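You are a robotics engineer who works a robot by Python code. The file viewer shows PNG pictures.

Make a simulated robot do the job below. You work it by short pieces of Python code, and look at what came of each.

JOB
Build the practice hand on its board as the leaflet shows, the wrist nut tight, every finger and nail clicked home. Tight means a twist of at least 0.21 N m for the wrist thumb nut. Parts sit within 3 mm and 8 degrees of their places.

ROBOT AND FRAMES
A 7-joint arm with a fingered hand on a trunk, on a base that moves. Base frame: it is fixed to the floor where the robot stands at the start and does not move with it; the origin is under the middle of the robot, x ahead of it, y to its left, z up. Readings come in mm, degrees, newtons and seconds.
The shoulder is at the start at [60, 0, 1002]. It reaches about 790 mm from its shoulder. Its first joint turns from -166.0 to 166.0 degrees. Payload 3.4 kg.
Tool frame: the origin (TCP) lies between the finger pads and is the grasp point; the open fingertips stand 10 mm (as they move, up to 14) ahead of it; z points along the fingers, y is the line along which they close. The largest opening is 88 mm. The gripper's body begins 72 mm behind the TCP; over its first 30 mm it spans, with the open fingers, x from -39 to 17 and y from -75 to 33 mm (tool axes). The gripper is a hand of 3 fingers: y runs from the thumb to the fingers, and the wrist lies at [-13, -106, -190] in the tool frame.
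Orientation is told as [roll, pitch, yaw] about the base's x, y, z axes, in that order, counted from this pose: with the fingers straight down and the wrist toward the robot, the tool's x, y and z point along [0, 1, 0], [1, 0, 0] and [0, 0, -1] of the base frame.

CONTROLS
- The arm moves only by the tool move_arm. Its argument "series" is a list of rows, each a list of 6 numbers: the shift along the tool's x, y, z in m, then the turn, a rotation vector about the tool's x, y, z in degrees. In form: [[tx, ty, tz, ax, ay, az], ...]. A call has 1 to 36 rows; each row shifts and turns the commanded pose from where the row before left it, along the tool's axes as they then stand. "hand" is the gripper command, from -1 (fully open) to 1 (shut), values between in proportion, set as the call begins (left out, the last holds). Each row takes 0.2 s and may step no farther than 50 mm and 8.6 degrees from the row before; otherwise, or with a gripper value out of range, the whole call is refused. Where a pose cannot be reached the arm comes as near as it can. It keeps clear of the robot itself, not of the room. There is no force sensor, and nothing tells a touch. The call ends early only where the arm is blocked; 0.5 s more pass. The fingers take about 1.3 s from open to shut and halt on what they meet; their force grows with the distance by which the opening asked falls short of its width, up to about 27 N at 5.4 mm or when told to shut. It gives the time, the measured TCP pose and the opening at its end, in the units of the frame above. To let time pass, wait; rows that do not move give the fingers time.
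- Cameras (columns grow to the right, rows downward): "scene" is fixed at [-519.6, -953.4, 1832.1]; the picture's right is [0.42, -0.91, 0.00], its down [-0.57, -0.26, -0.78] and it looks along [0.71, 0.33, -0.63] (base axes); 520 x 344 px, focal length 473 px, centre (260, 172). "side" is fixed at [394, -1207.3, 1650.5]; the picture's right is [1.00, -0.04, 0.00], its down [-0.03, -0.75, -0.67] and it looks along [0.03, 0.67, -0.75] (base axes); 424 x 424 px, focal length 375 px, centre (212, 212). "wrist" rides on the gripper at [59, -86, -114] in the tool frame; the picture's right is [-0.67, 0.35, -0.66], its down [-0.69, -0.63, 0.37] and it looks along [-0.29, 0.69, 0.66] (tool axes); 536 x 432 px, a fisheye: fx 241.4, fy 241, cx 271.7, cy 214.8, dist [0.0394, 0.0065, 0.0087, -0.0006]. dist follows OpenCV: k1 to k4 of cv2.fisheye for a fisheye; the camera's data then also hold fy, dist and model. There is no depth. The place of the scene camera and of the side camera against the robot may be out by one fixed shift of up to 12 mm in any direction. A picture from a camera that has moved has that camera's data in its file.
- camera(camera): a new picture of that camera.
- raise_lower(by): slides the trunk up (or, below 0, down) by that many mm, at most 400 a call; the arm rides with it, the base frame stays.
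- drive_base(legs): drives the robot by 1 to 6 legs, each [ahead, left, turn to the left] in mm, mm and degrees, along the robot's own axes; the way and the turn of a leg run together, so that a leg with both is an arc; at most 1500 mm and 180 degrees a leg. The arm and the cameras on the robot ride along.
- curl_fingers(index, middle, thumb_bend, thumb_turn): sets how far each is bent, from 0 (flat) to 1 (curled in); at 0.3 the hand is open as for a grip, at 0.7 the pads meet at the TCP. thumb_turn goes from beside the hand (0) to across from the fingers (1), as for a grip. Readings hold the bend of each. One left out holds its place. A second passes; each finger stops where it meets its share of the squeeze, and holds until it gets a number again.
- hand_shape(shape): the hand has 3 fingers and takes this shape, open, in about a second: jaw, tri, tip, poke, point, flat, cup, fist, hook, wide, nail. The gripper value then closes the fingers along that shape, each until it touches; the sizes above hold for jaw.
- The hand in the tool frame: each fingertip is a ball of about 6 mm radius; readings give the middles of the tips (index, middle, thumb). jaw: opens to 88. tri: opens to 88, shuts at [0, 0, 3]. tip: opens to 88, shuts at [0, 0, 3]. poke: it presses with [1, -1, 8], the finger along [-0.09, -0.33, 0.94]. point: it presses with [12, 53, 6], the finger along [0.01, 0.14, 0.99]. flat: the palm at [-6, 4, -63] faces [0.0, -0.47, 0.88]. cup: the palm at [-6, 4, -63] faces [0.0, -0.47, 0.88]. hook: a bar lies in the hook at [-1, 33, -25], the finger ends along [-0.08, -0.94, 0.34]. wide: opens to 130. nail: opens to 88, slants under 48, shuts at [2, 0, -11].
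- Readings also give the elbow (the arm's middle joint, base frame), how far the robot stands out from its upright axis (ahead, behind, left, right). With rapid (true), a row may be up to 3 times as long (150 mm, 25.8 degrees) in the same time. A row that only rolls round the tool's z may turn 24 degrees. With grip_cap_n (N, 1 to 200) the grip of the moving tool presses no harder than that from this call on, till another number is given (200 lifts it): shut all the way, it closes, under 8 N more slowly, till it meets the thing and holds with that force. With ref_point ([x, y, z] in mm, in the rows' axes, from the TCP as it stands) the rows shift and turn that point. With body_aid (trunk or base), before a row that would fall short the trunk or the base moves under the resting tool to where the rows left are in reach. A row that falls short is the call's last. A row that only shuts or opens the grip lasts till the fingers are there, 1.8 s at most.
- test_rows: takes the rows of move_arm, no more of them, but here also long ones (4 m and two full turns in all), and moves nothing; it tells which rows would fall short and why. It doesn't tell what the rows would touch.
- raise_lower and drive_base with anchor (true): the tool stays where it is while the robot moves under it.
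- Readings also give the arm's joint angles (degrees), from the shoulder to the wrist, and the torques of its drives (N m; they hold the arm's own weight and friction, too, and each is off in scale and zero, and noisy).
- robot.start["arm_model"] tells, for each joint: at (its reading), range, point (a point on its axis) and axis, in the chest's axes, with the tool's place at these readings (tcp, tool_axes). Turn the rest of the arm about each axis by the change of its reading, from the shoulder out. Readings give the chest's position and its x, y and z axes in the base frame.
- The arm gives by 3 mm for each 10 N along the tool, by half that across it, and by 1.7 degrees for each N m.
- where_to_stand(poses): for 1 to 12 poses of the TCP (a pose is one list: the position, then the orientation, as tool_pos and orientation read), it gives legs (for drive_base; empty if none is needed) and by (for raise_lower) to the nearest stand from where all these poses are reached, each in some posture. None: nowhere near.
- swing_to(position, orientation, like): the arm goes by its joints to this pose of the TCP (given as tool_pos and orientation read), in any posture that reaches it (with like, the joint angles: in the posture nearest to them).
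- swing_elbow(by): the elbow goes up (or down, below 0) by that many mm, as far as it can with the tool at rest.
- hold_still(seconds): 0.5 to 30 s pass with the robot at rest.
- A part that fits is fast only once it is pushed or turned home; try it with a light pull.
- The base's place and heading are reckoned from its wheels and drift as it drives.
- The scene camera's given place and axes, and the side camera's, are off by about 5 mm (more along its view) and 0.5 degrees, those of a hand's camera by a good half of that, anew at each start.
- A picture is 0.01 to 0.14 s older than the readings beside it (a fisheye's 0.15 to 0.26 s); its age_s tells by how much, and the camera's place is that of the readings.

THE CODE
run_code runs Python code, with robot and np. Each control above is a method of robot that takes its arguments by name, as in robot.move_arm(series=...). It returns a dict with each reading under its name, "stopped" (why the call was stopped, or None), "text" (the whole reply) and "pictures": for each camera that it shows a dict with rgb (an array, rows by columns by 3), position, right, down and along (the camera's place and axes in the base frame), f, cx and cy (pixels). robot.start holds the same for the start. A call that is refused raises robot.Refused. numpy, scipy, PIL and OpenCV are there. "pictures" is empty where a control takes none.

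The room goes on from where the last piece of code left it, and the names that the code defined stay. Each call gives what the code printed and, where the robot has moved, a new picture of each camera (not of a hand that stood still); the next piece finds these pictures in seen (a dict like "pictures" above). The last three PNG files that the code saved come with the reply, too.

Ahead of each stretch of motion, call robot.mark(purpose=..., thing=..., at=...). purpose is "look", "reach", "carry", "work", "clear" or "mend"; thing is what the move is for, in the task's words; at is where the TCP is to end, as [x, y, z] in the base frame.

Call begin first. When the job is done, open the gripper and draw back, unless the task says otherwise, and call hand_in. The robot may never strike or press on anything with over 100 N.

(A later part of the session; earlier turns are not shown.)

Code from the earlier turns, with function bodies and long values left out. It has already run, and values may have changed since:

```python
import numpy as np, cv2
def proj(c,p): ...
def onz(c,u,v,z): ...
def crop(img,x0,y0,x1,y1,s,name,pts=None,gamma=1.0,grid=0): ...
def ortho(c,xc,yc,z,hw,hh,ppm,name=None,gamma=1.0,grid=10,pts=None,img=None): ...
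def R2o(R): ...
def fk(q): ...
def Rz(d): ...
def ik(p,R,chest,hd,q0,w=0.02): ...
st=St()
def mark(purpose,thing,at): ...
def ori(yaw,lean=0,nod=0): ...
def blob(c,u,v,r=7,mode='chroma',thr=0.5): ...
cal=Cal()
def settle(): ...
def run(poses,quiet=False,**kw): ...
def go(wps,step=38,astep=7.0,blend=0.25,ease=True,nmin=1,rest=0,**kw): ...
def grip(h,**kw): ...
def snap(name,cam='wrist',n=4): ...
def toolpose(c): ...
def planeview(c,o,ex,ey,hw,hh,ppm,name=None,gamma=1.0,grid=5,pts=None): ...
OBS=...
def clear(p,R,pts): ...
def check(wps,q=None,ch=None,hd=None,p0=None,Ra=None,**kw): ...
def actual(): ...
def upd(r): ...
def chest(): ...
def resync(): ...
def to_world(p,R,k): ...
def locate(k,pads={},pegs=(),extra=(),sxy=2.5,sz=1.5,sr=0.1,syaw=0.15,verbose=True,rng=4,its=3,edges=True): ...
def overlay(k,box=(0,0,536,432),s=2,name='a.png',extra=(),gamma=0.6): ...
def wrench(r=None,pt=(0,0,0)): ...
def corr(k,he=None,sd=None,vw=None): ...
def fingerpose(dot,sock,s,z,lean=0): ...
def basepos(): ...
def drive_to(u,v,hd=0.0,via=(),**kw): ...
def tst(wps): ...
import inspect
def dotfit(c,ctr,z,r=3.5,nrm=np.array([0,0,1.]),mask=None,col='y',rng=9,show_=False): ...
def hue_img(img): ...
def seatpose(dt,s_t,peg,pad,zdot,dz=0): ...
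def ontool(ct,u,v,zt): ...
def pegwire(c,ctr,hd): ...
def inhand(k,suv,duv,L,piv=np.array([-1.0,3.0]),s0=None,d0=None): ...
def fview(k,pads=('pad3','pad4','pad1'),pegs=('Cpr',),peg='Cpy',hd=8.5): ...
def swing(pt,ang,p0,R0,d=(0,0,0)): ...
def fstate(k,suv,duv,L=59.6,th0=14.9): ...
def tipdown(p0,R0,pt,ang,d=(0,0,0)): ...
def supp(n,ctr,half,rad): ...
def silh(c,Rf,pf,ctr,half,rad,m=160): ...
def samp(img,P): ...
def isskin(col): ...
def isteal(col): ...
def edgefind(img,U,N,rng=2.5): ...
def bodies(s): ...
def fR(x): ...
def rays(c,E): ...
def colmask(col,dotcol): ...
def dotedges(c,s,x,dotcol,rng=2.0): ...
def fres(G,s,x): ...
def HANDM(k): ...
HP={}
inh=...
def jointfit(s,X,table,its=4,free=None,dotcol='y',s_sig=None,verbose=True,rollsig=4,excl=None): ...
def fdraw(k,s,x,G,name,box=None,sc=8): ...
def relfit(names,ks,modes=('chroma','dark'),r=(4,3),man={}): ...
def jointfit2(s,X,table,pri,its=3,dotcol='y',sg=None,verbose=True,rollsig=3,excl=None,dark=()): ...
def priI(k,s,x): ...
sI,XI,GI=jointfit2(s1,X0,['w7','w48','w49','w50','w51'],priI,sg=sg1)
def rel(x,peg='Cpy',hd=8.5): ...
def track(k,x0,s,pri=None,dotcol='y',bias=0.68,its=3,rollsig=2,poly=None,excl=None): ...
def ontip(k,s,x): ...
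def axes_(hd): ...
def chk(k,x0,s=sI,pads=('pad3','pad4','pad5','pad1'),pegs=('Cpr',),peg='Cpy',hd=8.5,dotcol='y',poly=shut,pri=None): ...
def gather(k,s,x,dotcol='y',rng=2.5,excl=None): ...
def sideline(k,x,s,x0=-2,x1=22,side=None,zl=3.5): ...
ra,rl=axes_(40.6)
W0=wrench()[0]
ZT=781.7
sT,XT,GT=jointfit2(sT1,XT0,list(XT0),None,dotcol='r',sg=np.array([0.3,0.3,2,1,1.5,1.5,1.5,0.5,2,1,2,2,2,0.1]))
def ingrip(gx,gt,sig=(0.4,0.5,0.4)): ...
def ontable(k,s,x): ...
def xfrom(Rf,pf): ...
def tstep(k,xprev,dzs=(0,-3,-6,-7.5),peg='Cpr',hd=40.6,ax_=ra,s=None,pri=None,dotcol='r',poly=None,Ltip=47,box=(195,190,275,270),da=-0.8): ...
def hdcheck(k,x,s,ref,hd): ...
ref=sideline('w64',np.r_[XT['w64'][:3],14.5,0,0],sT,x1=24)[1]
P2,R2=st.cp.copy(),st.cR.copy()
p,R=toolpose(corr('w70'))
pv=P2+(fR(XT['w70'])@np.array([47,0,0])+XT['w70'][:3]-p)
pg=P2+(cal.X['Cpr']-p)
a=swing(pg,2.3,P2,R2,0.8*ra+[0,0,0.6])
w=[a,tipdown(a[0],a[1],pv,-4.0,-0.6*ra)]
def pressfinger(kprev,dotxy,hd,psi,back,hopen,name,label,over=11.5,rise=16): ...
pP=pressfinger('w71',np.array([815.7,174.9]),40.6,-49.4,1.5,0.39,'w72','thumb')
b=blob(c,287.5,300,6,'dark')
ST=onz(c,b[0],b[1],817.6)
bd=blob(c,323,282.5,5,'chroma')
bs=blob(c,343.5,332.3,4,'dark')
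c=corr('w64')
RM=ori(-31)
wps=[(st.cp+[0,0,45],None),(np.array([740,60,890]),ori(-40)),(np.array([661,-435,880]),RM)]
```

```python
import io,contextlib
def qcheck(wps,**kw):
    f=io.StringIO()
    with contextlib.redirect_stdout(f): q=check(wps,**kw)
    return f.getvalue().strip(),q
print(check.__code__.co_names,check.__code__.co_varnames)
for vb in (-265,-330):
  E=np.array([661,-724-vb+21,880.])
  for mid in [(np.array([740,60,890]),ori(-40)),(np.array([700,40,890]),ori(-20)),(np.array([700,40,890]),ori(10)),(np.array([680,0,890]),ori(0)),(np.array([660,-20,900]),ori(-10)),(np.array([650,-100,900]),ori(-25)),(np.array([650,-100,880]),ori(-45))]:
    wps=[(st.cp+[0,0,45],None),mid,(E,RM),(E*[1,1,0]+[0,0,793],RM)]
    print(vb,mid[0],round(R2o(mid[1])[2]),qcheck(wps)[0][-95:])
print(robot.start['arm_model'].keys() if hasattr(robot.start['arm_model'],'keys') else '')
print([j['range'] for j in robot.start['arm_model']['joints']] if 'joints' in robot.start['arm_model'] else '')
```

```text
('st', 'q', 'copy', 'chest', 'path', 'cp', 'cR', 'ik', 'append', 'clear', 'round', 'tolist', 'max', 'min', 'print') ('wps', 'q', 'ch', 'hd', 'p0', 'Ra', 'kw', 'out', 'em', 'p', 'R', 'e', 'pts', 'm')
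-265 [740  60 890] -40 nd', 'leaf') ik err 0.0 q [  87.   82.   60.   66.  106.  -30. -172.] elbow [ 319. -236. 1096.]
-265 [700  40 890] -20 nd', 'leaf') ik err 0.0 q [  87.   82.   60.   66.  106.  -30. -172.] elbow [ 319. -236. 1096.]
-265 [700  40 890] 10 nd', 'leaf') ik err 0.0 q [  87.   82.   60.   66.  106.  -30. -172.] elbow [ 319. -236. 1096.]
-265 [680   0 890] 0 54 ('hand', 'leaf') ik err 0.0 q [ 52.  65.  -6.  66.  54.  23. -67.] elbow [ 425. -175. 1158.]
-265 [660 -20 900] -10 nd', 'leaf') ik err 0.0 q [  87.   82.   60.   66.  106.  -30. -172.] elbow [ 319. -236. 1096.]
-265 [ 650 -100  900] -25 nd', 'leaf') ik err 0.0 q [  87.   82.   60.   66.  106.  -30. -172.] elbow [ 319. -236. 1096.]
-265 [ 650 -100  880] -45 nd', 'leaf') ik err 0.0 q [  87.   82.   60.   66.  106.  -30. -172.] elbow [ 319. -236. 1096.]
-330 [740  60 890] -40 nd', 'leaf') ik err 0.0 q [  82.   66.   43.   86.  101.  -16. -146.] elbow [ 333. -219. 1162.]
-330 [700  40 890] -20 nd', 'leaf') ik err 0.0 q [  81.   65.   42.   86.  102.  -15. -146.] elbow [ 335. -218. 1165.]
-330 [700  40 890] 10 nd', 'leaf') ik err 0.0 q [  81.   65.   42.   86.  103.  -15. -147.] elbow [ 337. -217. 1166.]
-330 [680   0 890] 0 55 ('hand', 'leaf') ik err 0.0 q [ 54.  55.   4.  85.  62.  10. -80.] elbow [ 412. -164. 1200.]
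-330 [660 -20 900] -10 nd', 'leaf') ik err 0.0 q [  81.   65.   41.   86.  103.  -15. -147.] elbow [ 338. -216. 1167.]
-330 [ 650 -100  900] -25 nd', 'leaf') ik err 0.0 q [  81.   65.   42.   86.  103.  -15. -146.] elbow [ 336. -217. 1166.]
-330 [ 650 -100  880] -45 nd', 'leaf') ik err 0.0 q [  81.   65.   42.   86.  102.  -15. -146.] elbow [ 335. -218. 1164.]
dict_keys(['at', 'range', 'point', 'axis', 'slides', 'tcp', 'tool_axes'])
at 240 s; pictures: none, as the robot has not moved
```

```python
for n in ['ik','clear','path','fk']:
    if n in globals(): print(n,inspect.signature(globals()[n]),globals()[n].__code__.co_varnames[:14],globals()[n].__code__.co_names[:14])
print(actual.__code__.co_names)
print(OBS.keys())
E=np.array([661,-724+275+21,870.])
s_,qE=qcheck([(st.cp+[0,0,45],None),(np.array([680,0,890]),ori(0)),(E,RM)]); print(s_)
s_,qS=qcheck([(st.cp+[0,0,45],None)]); print(s_)
r_=ik(qE,E,RM,*chest()) if False else None
```

```text
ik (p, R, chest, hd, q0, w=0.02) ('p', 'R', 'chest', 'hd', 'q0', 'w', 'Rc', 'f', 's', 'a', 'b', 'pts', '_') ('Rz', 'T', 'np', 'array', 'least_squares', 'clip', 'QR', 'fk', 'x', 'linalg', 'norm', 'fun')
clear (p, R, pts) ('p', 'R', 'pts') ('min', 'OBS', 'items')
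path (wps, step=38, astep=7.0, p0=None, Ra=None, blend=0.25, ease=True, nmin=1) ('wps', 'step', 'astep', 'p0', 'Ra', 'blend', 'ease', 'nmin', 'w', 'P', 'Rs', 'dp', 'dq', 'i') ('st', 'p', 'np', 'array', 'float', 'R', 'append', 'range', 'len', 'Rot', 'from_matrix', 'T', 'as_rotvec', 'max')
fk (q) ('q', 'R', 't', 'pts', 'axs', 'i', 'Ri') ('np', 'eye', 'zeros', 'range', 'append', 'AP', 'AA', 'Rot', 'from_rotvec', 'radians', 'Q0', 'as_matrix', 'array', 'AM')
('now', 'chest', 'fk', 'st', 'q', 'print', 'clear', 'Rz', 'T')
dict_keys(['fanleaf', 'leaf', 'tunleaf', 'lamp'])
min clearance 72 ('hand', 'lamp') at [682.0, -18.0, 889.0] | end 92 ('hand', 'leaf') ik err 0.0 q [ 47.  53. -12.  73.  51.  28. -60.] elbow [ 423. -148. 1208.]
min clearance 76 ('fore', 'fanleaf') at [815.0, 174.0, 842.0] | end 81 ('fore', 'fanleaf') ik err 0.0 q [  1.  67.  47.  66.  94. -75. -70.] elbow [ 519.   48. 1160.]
at 240 s; pictures: none, as the robot has not moved
```

```python
r_=fk(st.q); print([np.shape(a) for a in r_])
ch,hd=chest()
def fkw(q,ch=None,hd=None):
    if ch is None: ch,hd=chest()
    a,b,pts,_=fk(np.array(q,float)); Rc=Rz(hd)
    return ch+Rc@a,Rc@b,ch+np.array(pts)@Rc.T
p_,R_,pts_=fkw(st.q); print(p_,R2o(R_),st.p)
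def jpath(q0,q1,n=12,ch=None,hd=None):
    for t in np.linspace(0,1,n):
        p_,R_,pts_=fkw(q0+(q1-q0)*t,ch,hd); m=clear(p_,R_,pts_); print(round(t,2),p_.round(),R2o(R_).round(),round(m[0]),m[1:])
jpath(qS,qE)
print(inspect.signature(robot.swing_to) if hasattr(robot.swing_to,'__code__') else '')
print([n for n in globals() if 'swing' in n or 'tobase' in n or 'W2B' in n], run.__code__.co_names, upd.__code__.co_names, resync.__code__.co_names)
```

```text
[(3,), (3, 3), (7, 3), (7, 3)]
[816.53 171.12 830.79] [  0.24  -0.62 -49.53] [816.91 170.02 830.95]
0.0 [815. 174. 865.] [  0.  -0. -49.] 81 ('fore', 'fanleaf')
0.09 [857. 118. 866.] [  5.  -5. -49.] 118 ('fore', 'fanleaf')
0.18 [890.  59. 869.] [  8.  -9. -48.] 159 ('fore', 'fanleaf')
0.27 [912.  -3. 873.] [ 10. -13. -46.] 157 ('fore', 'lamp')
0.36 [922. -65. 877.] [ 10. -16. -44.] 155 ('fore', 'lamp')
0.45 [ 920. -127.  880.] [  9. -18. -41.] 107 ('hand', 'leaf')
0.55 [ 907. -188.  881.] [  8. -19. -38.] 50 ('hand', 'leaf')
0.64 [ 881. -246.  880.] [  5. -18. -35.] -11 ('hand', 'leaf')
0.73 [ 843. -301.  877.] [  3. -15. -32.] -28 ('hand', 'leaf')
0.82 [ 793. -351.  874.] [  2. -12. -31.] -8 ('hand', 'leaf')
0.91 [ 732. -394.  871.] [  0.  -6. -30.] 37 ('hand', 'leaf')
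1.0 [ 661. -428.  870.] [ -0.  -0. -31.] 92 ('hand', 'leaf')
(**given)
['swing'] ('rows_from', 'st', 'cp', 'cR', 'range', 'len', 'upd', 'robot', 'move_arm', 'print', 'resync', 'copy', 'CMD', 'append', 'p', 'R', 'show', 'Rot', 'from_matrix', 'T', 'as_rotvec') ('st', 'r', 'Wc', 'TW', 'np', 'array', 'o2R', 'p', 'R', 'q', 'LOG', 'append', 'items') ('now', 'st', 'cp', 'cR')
at 240 s; pictures: none, as the robot has not moved
```

```python
vb=-290; dv=vb-21
E=np.array([661,-724-dv,870.])
out=[(st.cp+[0,0,45],None),(np.array([685,10,893]),ori(0)),(E,RM)]
back=[(E*[1,1,0]+[0,0,793],RM),(E,RM),(np.array([690,-100,880]),ori(40)),(np.array([700,200,860]),ori(88)),(np.array([700,223,818]),ori(88))]
print(qcheck(out)[0]); print(qcheck(out+back)[0])
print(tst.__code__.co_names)
tst(out); tst(out+back)
```

```text
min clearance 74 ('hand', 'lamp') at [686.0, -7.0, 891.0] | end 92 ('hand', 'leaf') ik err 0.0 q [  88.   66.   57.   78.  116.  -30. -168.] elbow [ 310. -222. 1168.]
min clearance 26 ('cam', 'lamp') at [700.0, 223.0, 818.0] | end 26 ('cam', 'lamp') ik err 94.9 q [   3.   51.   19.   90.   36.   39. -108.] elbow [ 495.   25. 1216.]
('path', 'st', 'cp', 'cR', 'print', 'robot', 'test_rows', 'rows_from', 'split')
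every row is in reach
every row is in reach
at 240 s; pictures: scene, wrist, side
```

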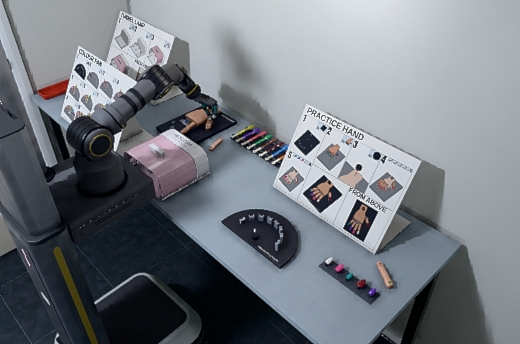

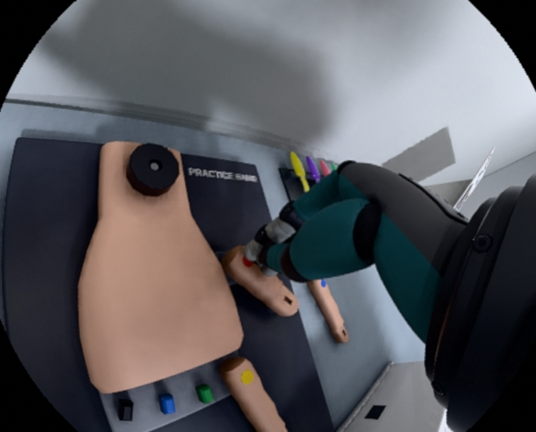

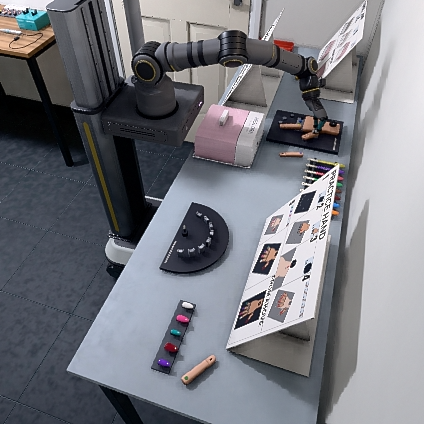

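```python
mark('clear','thumb',pP+[0,0,35])
go([(pP+[0,0,30],None)],step=16,quiet=True)
mark('reach','middle finger',np.array([661,-724,793]))
go([(np.array([780,130,885]),ori(-38)),(np.array([680,0,890]),ori(0)),(E,RM)],hand=0.27)
actual()
print(st.r['joints allow a turn about the tool\'s z of'])
```

```text
t 247.2 stop None p [ 659.95 -414.81  870.85] o [ -0.1   -0.2  -31.04] w 28.3 jaw bend [0.55, 0.56, 0.57, 1.0]
   q [ 45.2  50.4 -13.7  78.   56.1  26.2 -64.6] elbow [ 424.53 -136.67 1216.7 ] base [214.45  23.29] 0.7 chest z 1076.8 tq [-0.79, -11.26, -0.41, -5.05, 0.22, -0.33, 0.07]
   read-cmd [-1.05 -1.81  0.85] [-0.19 -0.12 -0.04]
clearance now (np.float64(93.37579527588237), 'hand', 'leaf')
[100.0, -50.0]
at 247 s; pictures: scene, wrist, side
```

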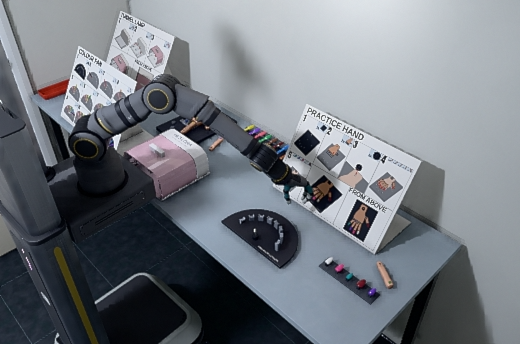

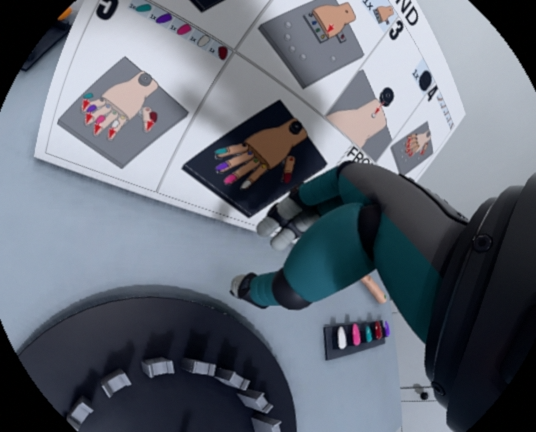

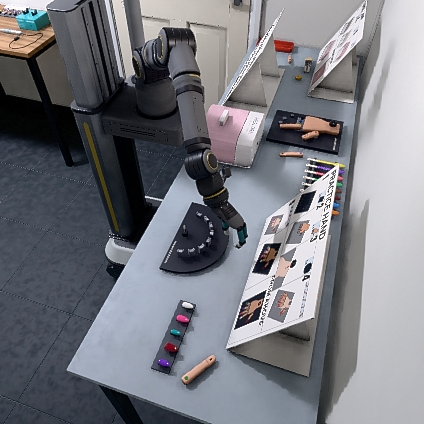

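```python
snap('w73'); c=corr('w73')
o=np.array([724,-247,783.]); ex=np.array([0,-1,0.]); ey=np.array([150,0,264.]); ey/=np.linalg.norm(ey)
planeview(c,o+ex*150+ey*85,ex,ey,150,85,4,'b.png',gamma=1.0,grid=0)
crop(c['rgb'],315,265,405,365,10,'c.png',gamma=0.8,grid=10)
drive_to(210,vb,0.5)
settle()
snap('w74'); c=corr('w74'); print(basepos())
crop(c['rgb'],0,0,536,432,2,'a.png',gamma=0.7,grid=20,pts=[proj(c,[638,-763,798]),proj(c,[675,-701,793])])
```

```text
t 249.3 stop None p [ 659.51 -714.83  869.85] o [  0.    -0.2  -30.74] w 28.3 jaw bend [0.55, 0.56, 0.57, 1.0]
   q [ 45.1  50.4 -13.6  78.   56.   26.2 -64.5] elbow [ 425.29 -438.37 1218.  ] base [ 209.34 -281.32] 1.1 chest z 1076.9 tq [0.63, -11.88, -0.93, -5.08, 0.12, -0.21, 0.08]
   base now [ 209.35 -283.6 ] 1.1647018357116035
(array([ 209.41, -283.47]), np.float64(1.1647018357116035))
at 250 s; pictures: scene, wrist, side, b.png, c.png, a.png
```

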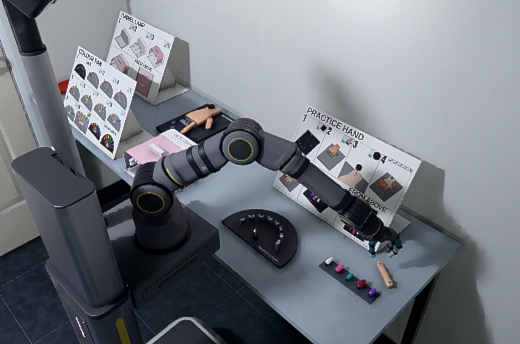

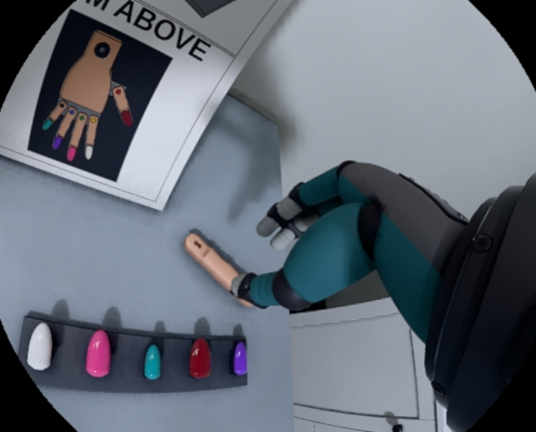

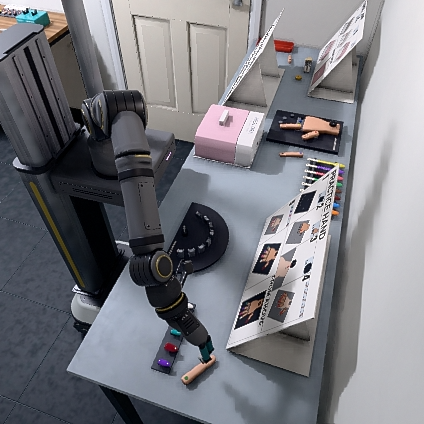

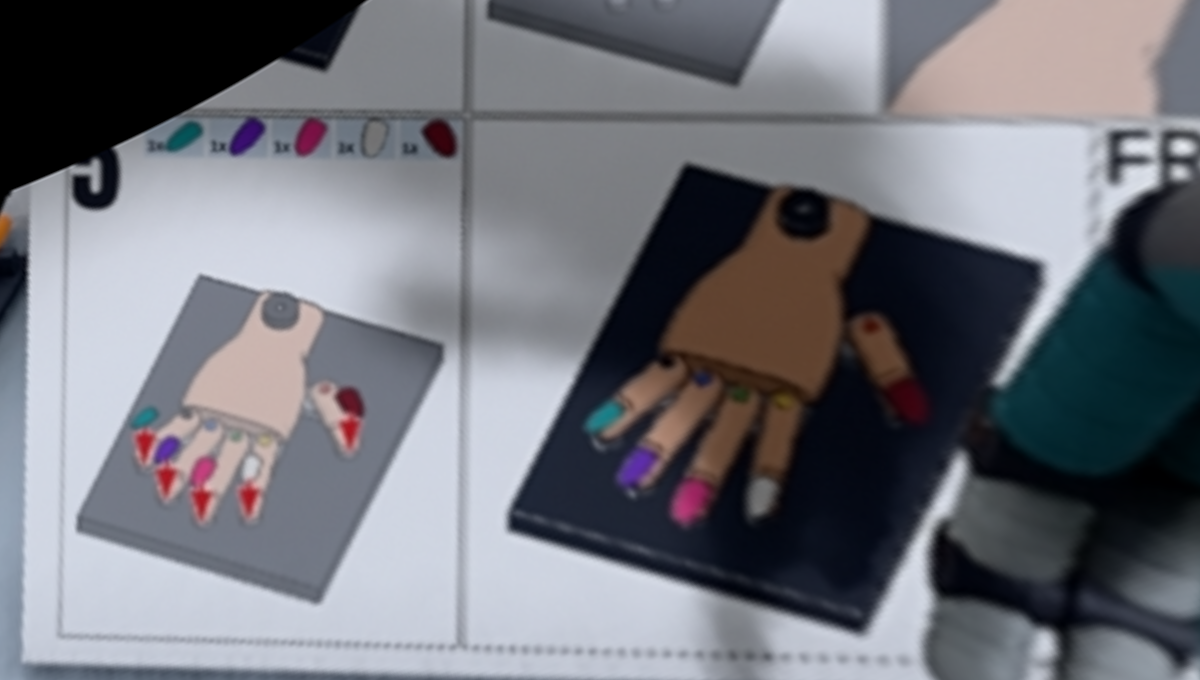

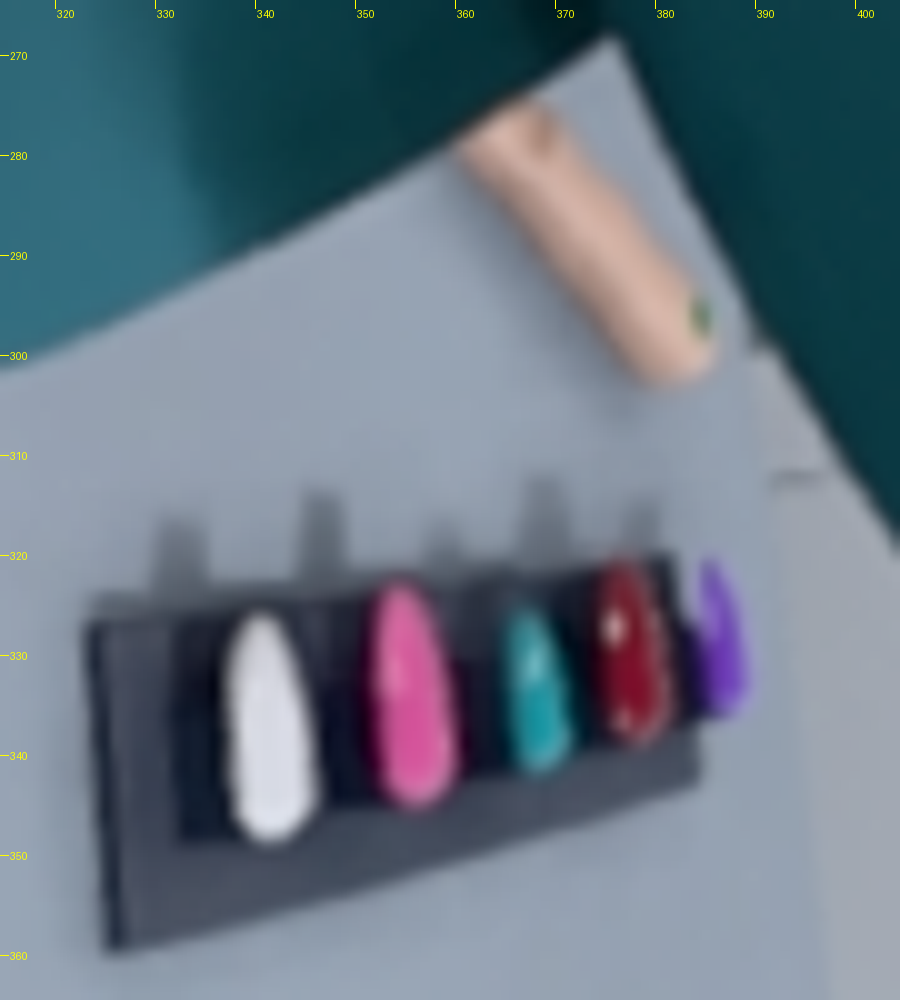

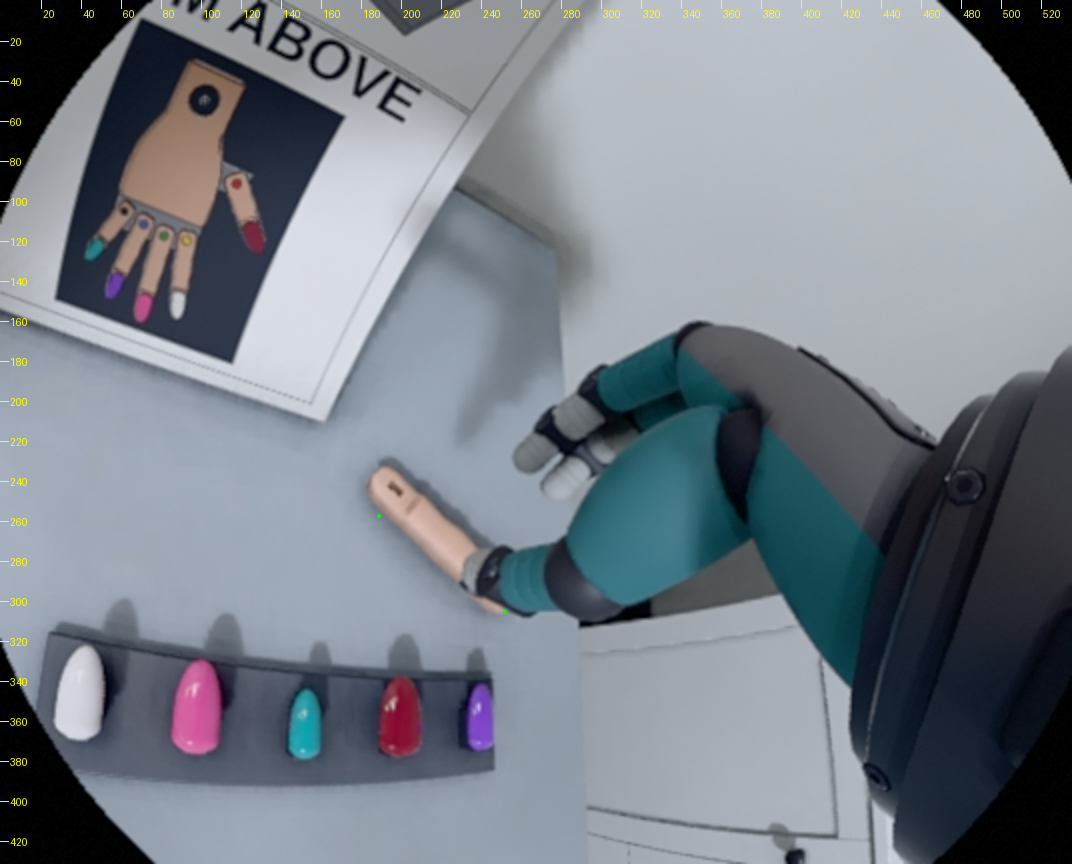

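```python
c=corr('w74'); b=blob(c,197,243.3,5,'dark'); SM=onz(c,b[0],b[1],793.0); print(b,SM)
c3=corr('w73'); d3=onz(c3,384.5,296,798.3); s3=onz(c3,368.7,278.5,793); print(d3,s3,np.linalg.norm((d3-s3)[:2]),np.degrees(np.arctan2(*(d3-s3)[1::-1])))
ortho(c,630,-680,792,90,110,4.5,'a.png',gamma=0.8)
planeview(c,o+ex*345+ey*75,ex,ey,60,70,7,'b.png',gamma=0.9,grid=0)
crop(c['rgb'],10,290,270,400,4,'c.png',gamma=0.7,grid=20)
```

```text
[197.37 244.1 ] [ 688.59 -708.    793.  ]
[ 649.58 -765.15  798.3 ] [ 682.28 -719.73  793.  ] 55.97553434694065 -125.7533140455765
at 250 s; pictures: a.png, b.png, c.png
```

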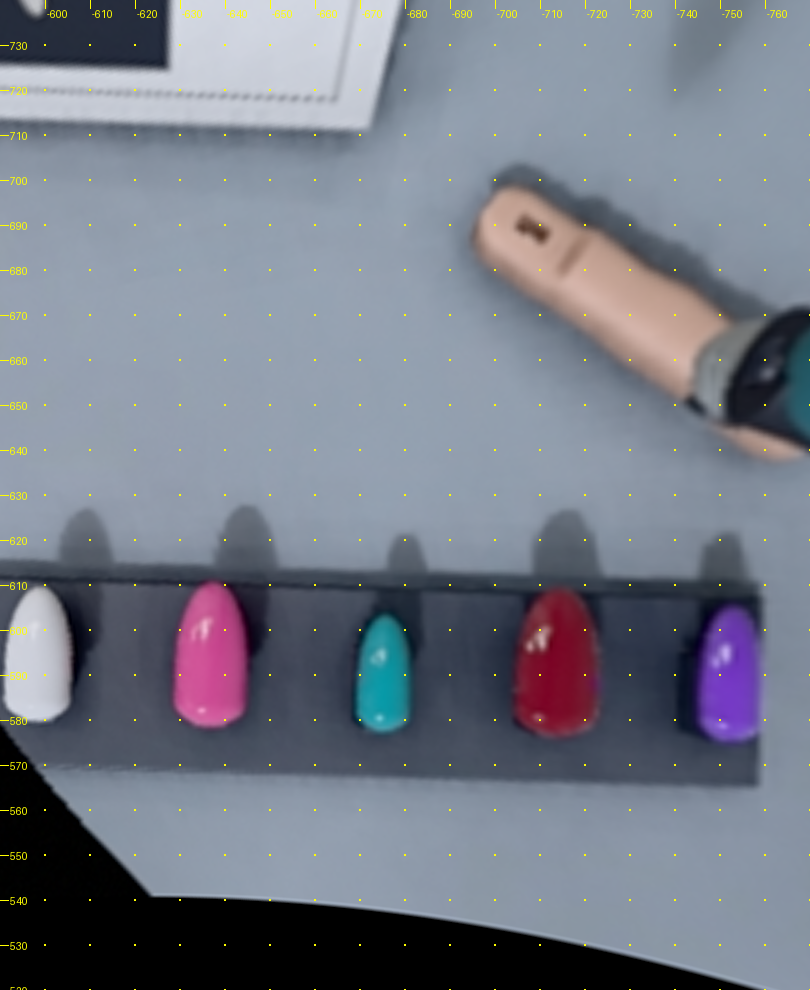

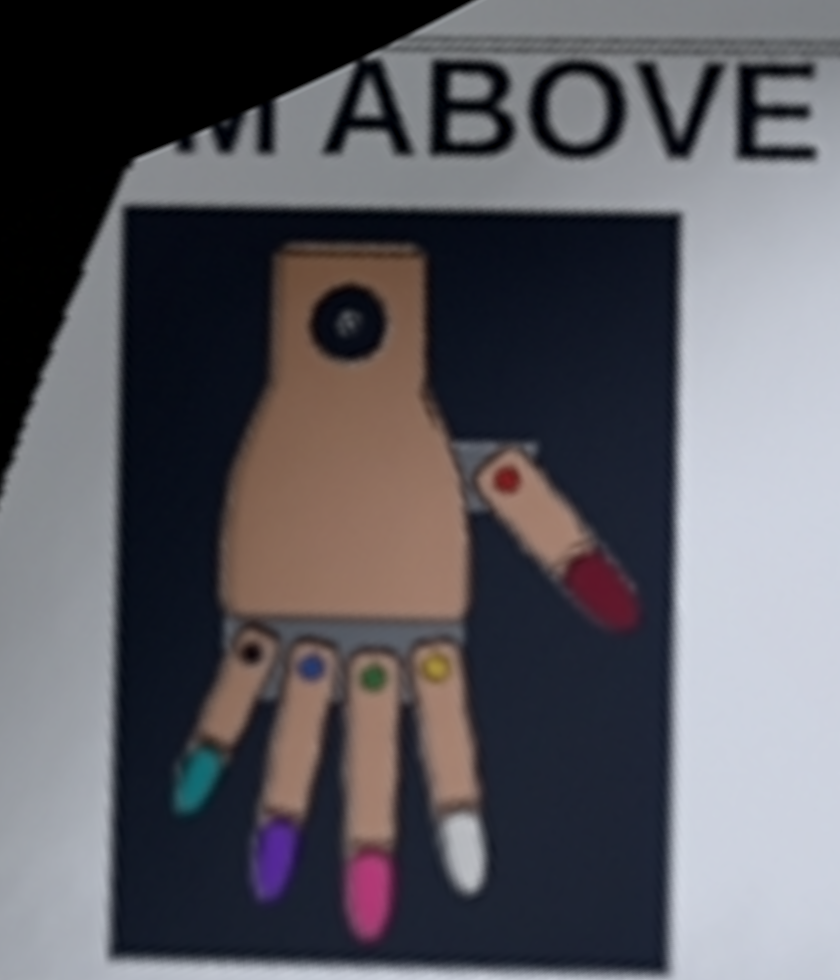

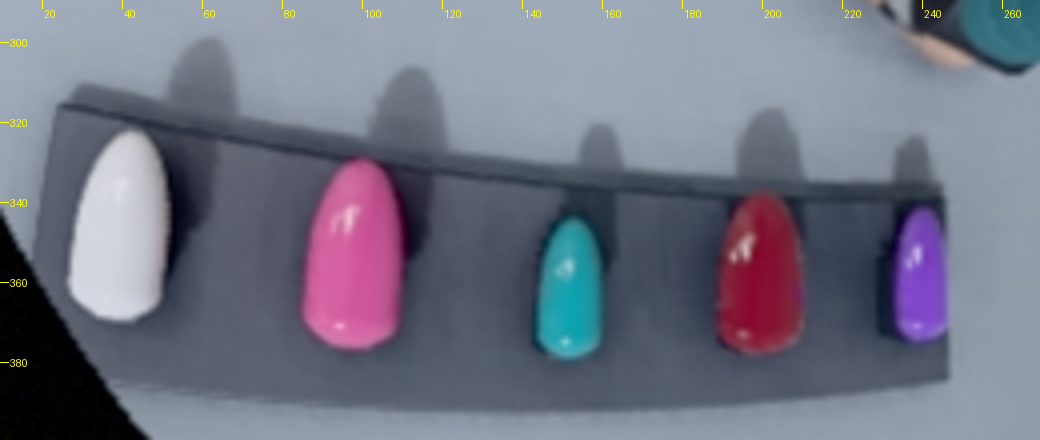

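```python
# refit the index shape with the corrected heights, to serve as the template of the long fingers
s1=np.array([58.6,16.6,9.8,8.8,6.2,6.7,5.5,11.2,10.7,8.3,8.6,5.8,3,4.0]); sg1=np.array([0.1,0.1,2,1,1.5,1.5,1.5,0.2,2,1,2,2,2,0.1])
Xq={k:np.r_[XI[k][:2],ZT,XI[k][3],0,0] for k in ['w7','w48','w49','w50','w51']}
sI2,Xq,_=jointfit2(s1,Xq,list(Xq),None,sg=sg1)
sM=sI2.copy(); sM[0]=68.4; sM[3]+=0.4; sM[9]+=0.3
HP['w74']=[[(229,285),(236,275),(248,271),(290,268),(300,312),(262,312),(250,303),(240,299),(232,294)]]
ma,ml=axes_(-124.5)
x,G=track('w74',np.r_[SM[:2]+68.4*ma[:2],ZT,-124.5,0,0],sM,ontable,dotcol='g',bias=0,rollsig=0.2); print(x); XM={'w74':x}
fdraw('w74',sM,x,G,'a.png')
ma,ml=axes_(x[3]); gM=x[:3]-53.5*ma; gM[2]=793.5; RM=ori(x[3]+90); print(gM,R2o(RM),st.cp)
print(qcheck([(gM+[0,0,30],RM),(gM,RM)])[0])
```

```text
{'L': 58.6, 'T': 16.6, 'e': 10.3, 'w': 8.5, 'rx': 6.6, 'ry': 6.9, 'rz': 5.4, 'Ts': 11.1, 'e2': 10.5, 'w2': 8.0, 'sx': 9.0, 'sy': 5.3, 'sz': 3.5, 'rd': 3.9} bias 0.0
w7 [ 763.86 -171.06  781.66   -9.44   -0.     -0.01] sd [0.21 0.17 0.2  0.21 0.1  0.2 ] rms 0.55
w48 [ 764.41 -170.18  781.67   -9.21   -0.     -0.01] sd [0.17 0.28 0.2  0.29 0.1  0.2 ] rms 0.32
w49 [ 763.66 -171.    781.68   -9.64    0.     -0.01] sd [0.17 0.28 0.2  0.29 0.1  0.2 ] rms 0.29
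w50 [ 763.75 -171.07  781.72   -9.81   -0.01   -0.02] sd [0.19 0.4  0.2  0.42 0.1  0.2 ] rms 0.49
w51 [ 764.16 -173.72  781.8   -12.09    0.      0.  ] sd [0.23 0.22 0.19 0.26 0.1  0.2 ] rms 0.51
[ 649.14 -763.94  781.69 -125.35    0.02   -0.01]
[ 680.09 -720.31  793.5 ] [  0.     0.   -35.35] [ 660.94 -714.96  870.54]
min clearance 59 ('hand', 'leaf') at [680.0, -720.0, 794.0] | end 59 ('hand', 'leaf') ik err 0.0 q [ 45.  64. -11.  70.  59.  19. -63.] elbow [ 445. -458. 1165.]
at 250 s; pictures: a.png
```

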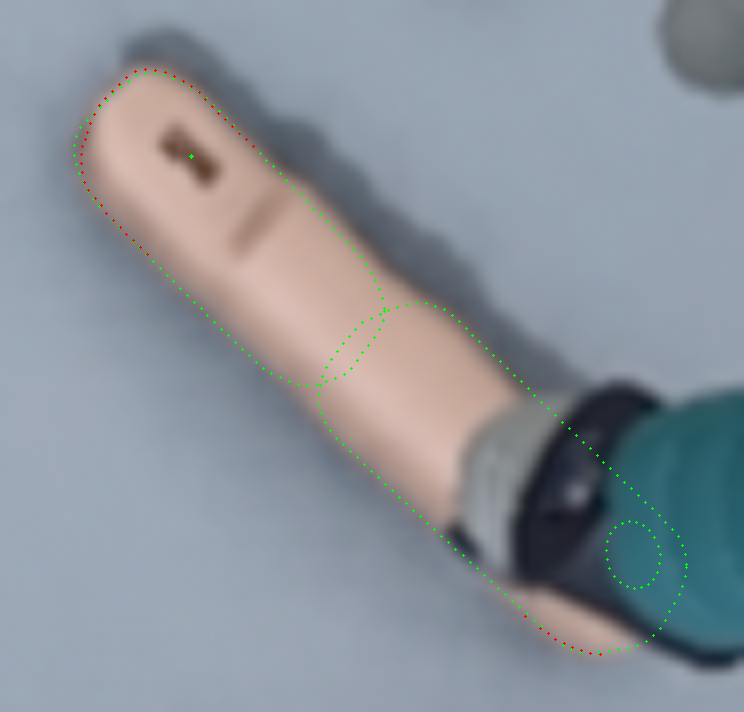

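```python
p,R=to_world(gM,RM,'w74'); print(p-gM)
mark('reach','middle finger',p)
go([(p+[0,0,35],RM),(p,RM)],step=16,rest=3)
snap('w75'); c=corr('w75'); pt,Rt=toolpose(c); print(pt,R2o(Rt))
opn=[[(230,272),(250,266),(285,258),(320,275),(322,299),(310,304),(300,311),(280,311),(230,295)],[(252,232),(260,214),(280,220),(300,240),(285,262),(268,248)]]
HP['w75']=opn
x,G=track('w75',XM['w74'],sM,ontable,dotcol='g',bias=0,rollsig=0.2); print(x,Rt.T@(x[:3]-pt)); XM['w75']=x
fdraw('w75',sM,x,G,'a.png')
```

```text
[0.67 0.99 0.22]
t 251.9 stop None p [ 680.07 -719.05  792.75] o [  0.2    0.1  -35.54] w 28.3 jaw bend [0.55, 0.56, 0.57, 1.0]
   q [ 45.   63.6 -11.   69.3  58.3  18.7 -61.4] elbow [ 446.43 -453.96 1161.4 ] base [ 209.37 -281.1 ] 1.1 chest z 1076.9 tq [-0.02, -12.89, -0.35, -4.77, 0.16, -0.28, 0.0]
   read-cmd [-0.69  0.26 -0.97] [ 0.22 -0.03 -0.18]
[ 681.09 -719.72  793.11] [  0.09   0.1  -35.52]
[ 649.08 -764.98  781.57 -124.94   -0.38   -0.01] [-55.46   0.26  11.46]
at 252 s; pictures: scene, wrist, side, a.png
```

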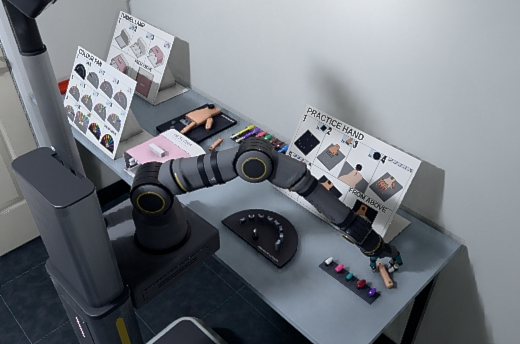

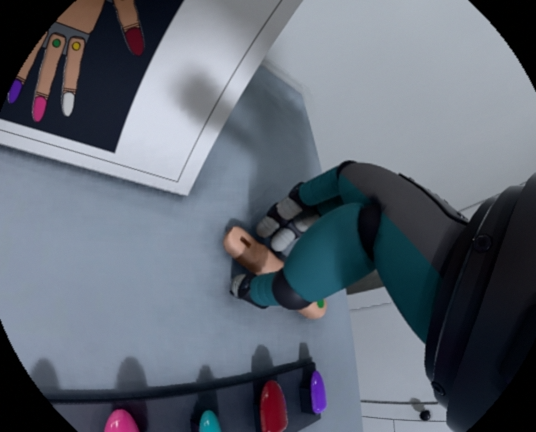

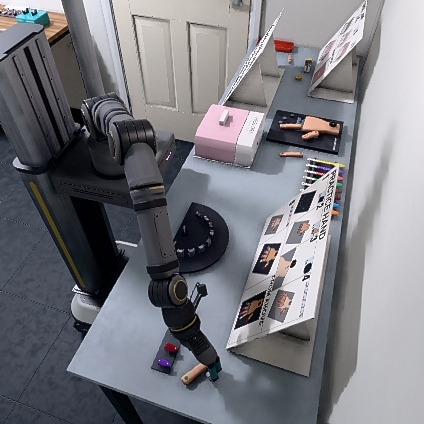

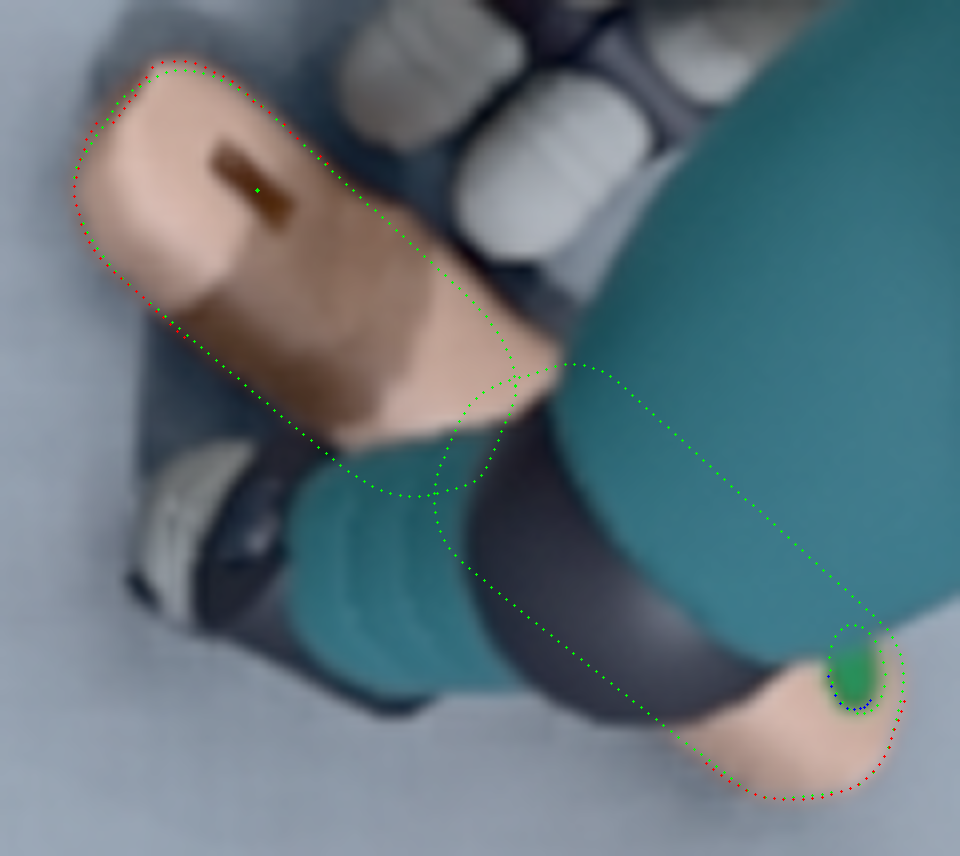

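```python
grip(1,grip_cap_n=10); settle()
snap('w76'); c=corr('w76'); pt,Rt=toolpose(c); print(pt,R2o(Rt),st.r['fingertips'])
HP['w76']=inh
Xq={'w74':XM['w74'],'w75':XM['w75'],'w76':XM['w75'].copy()}
sgM=np.array([1,0.1,0.5,0.5,0.5,0.5,0.5,0.1,0.5,0.5,0.5,0.5,0.5,0.1])
sM,Xq,Gq=jointfit2(sM,Xq,list(Xq),None,sg=sgM,dotcol='g'); XM.update(Xq)
x=XM['w76']; print(Rt.T@(x[:3]-pt),Rt.T@(fR(x)@np.array([sM[0],0,sM[7]])+x[:3]-pt))
fdraw('w76',sM,x,Gq['w76'],'a.png')
crop(c['rgb'],180,340,350,432,6,'b.png',gamma=0.55,grid=20)
```

```text
t 253.4 stop None p [ 680.04 -718.96  792.75] o [  0.2    0.1  -35.54] w 11.0 jaw bend [0.64, 0.63, 0.65, 1.0]
   q [ 45.   63.6 -11.   69.3  58.3  18.7 -61.4] elbow [ 446.43 -453.96 1161.4 ] base [ 209.47 -281.06] 1.1 chest z 1076.9 tq [-0.23, -12.91, -0.38, -4.91, 0.17, -0.3, 0.03]
   read-cmd [-0.73  0.36 -0.97] [ 0.22 -0.03 -0.18]
[ 681.09 -719.72  793.11] [  0.09   0.1  -35.52] [[5.7, 12.1, 4.0], [-9.9, 12.5, 4.6], [0.9, -12.0, 3.1]]
{'L': 67.6, 'T': 16.6, 'e': 10.6, 'w': 9.3, 'rx': 6.6, 'ry': 6.8, 'rz': 5.2, 'Ts': 11.1, 'e2': 10.7, 'w2': 8.5, 'sx': 8.9, 'sy': 5.1, 'sz': 3.6, 'rd': 3.8} bias 0.0
w74 [ 649.75 -763.52  781.68 -125.14    0.01   -0.01] sd [0.39 0.4  0.2  0.42 0.1  0.2 ] rms 0.67
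w75 [ 649.38 -764.65  781.54 -125.21   -0.02   -0.04] sd [0.19 0.34 0.21 0.22 0.1  0.2 ] rms 0.54
w76 [ 649.46 -764.7   781.86 -126.76    0.      0.02] sd [0.17 0.34 0.22 0.24 0.1  0.2 ] rms 0.52
[-55.01   0.4   11.16] [12.64  1.86  0.13]
at 254 s; pictures: scene, wrist, side, a.png, b.png
```

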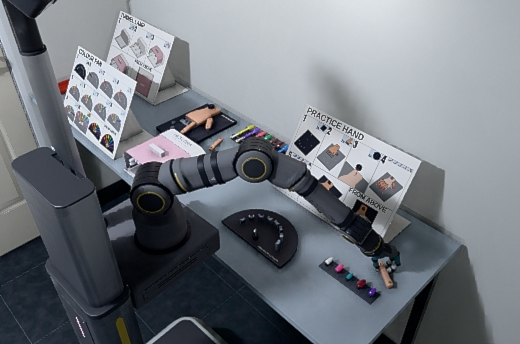

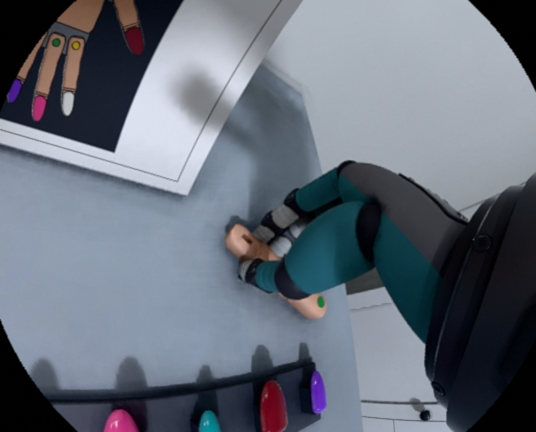

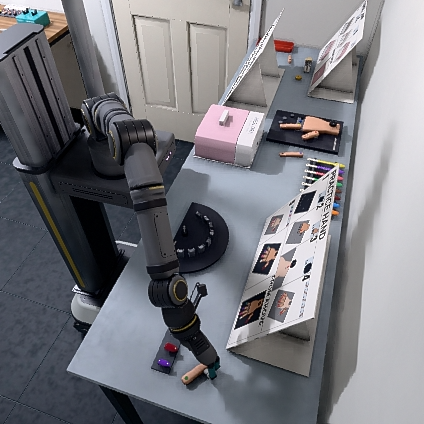

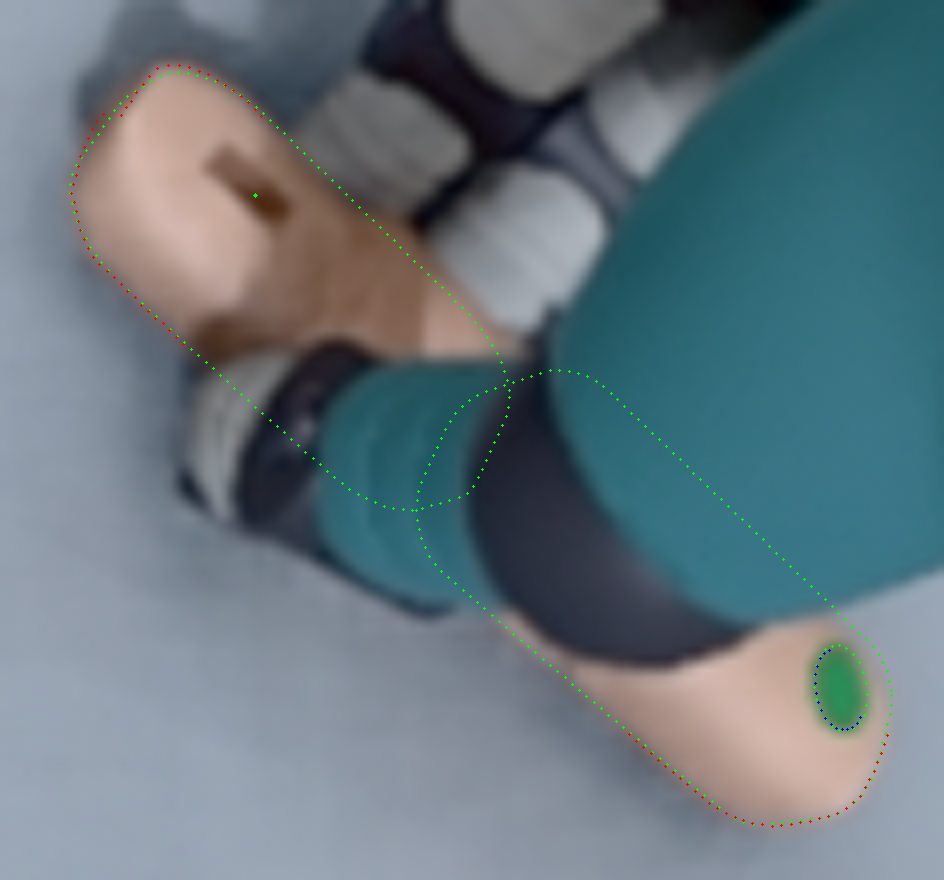

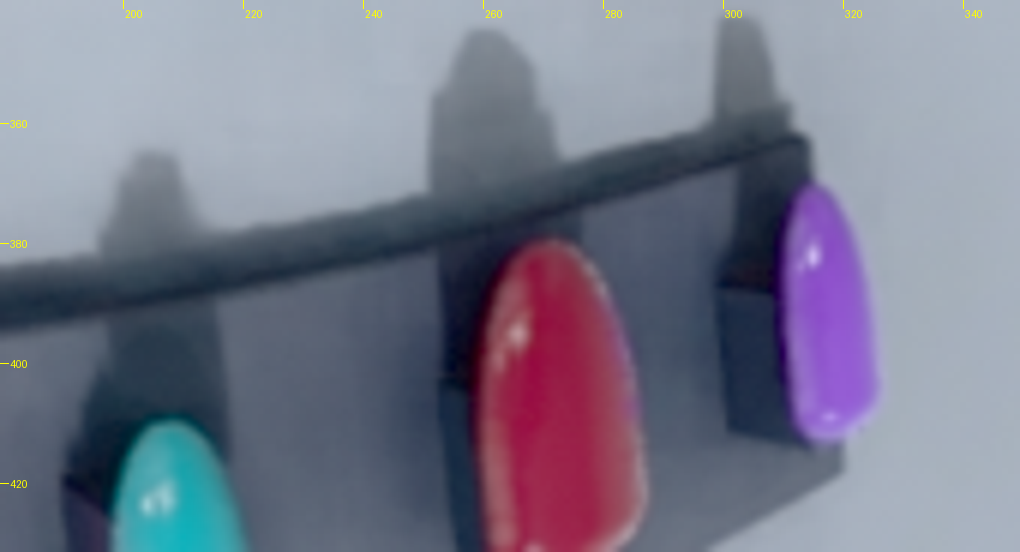

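```python
def inhandpose(k,x):
    p,R=toolpose(corr(k)); return R.T@(x[:3]-p),R.T@fR(x)
def seat2(prel,Rrel,peg,hd,da=-1.1,dl=0.0,z=806.4):
    """level tool pose that puts the finger's origin over the peg with the heading hd"""
    a,l=axes_(hd); R0=ori(90); v=-(R0@Rrel[:,0]); R=ori(90+hd-np.degrees(np.arctan2(v[1],v[0])))
    o=np.r_[cal.X[peg][:2],z]+da*a+dl*l
    return o-R@prel,R
prelM,RrelM=inhandpose('w76',XM['w76'])
pS,RS=seat2(prelM,RrelM,'Cpg',-1.6); print(pS,R2o(RS))
b0=basepos()[0]; tb=np.array([212,21.]); d=np.r_[b0-tb,0]
H=pS+d; H[2]=862
wps=[(st.cp+[0,0,35],None),(np.array([655,-680,865]),ori(-28)),(np.array([630,-400,875]),ori(20)),(H,RS)]
s_,q=qcheck(wps); print(s_); tst(wps)
ch,hd=chest()
print([(round(clear(*fkw(q,ch-d*t,hd))[0]),clear(*fkw(q,ch-d*t,hd))[1:]) for t in np.linspace(0,1,6)])
```

```text
[692.55 222.39 817.56] [ 0.    0.   89.65]
min clearance 63 ('hand', 'leaf') at [679.0, -717.0, 808.0] | end 75 ('hand', 'lamp') ik err 0.0 q [   7.   45.   23.   93.   31.   41. -103.] elbow [ 476. -290. 1242.]
every row is in reach
[(75, ('hand', 'lamp')), (59, ('hand', 'lamp')), (59, ('hand', 'lamp')), (60, ('hand', 'lamp')), (64, ('hand', 'lamp')), (68, ('cam', 'lamp'))]
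at 254 s; pictures: scene, wrist, side
```

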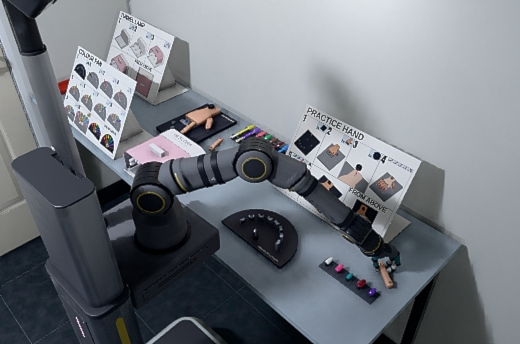

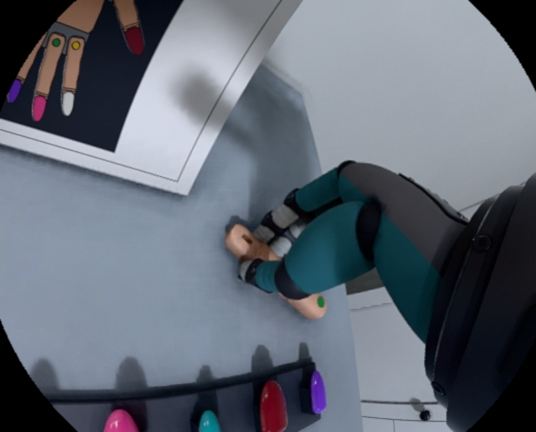

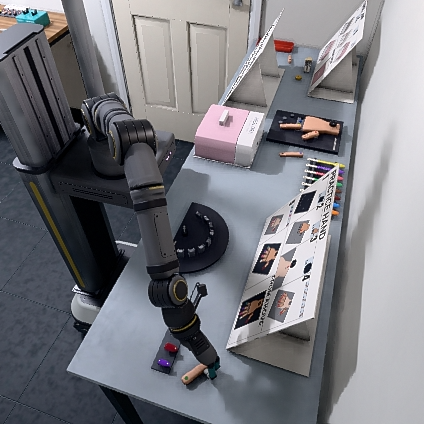

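```python
mark('carry','middle finger',pS)
go(wps,step=36,quiet=True)
drive_to(212,21,0.7)
settle()
snap('w77'); print(st.r['fingertips'],st.r['width'])
overlay('w77')
```

```text
t 261.6 stop None p [690.45 224.04 860.35] o [ 0.1   0.   89.26] w 10.5 jaw bend [0.64, 0.64, 0.66, 1.0]
   q [   7.7   44.8   23.7   93.5   30.9   41.3 -102.5] elbow [ 475.89   18.32 1238.8 ] base [209.36  25.43] 1.0 chest z 1076.2 tq [-0.98, -10.12, 2.12, -4.35, 0.27, -0.01, 0.05]
   base now [209.02  23.14] 1.0647018357116018
[[5.7, 12.1, 4.0], [-9.0, 12.3, 2.7], [0.9, -12.0, 3.1]] 10.5
at 262 s; pictures: scene, wrist, side, a.png
```

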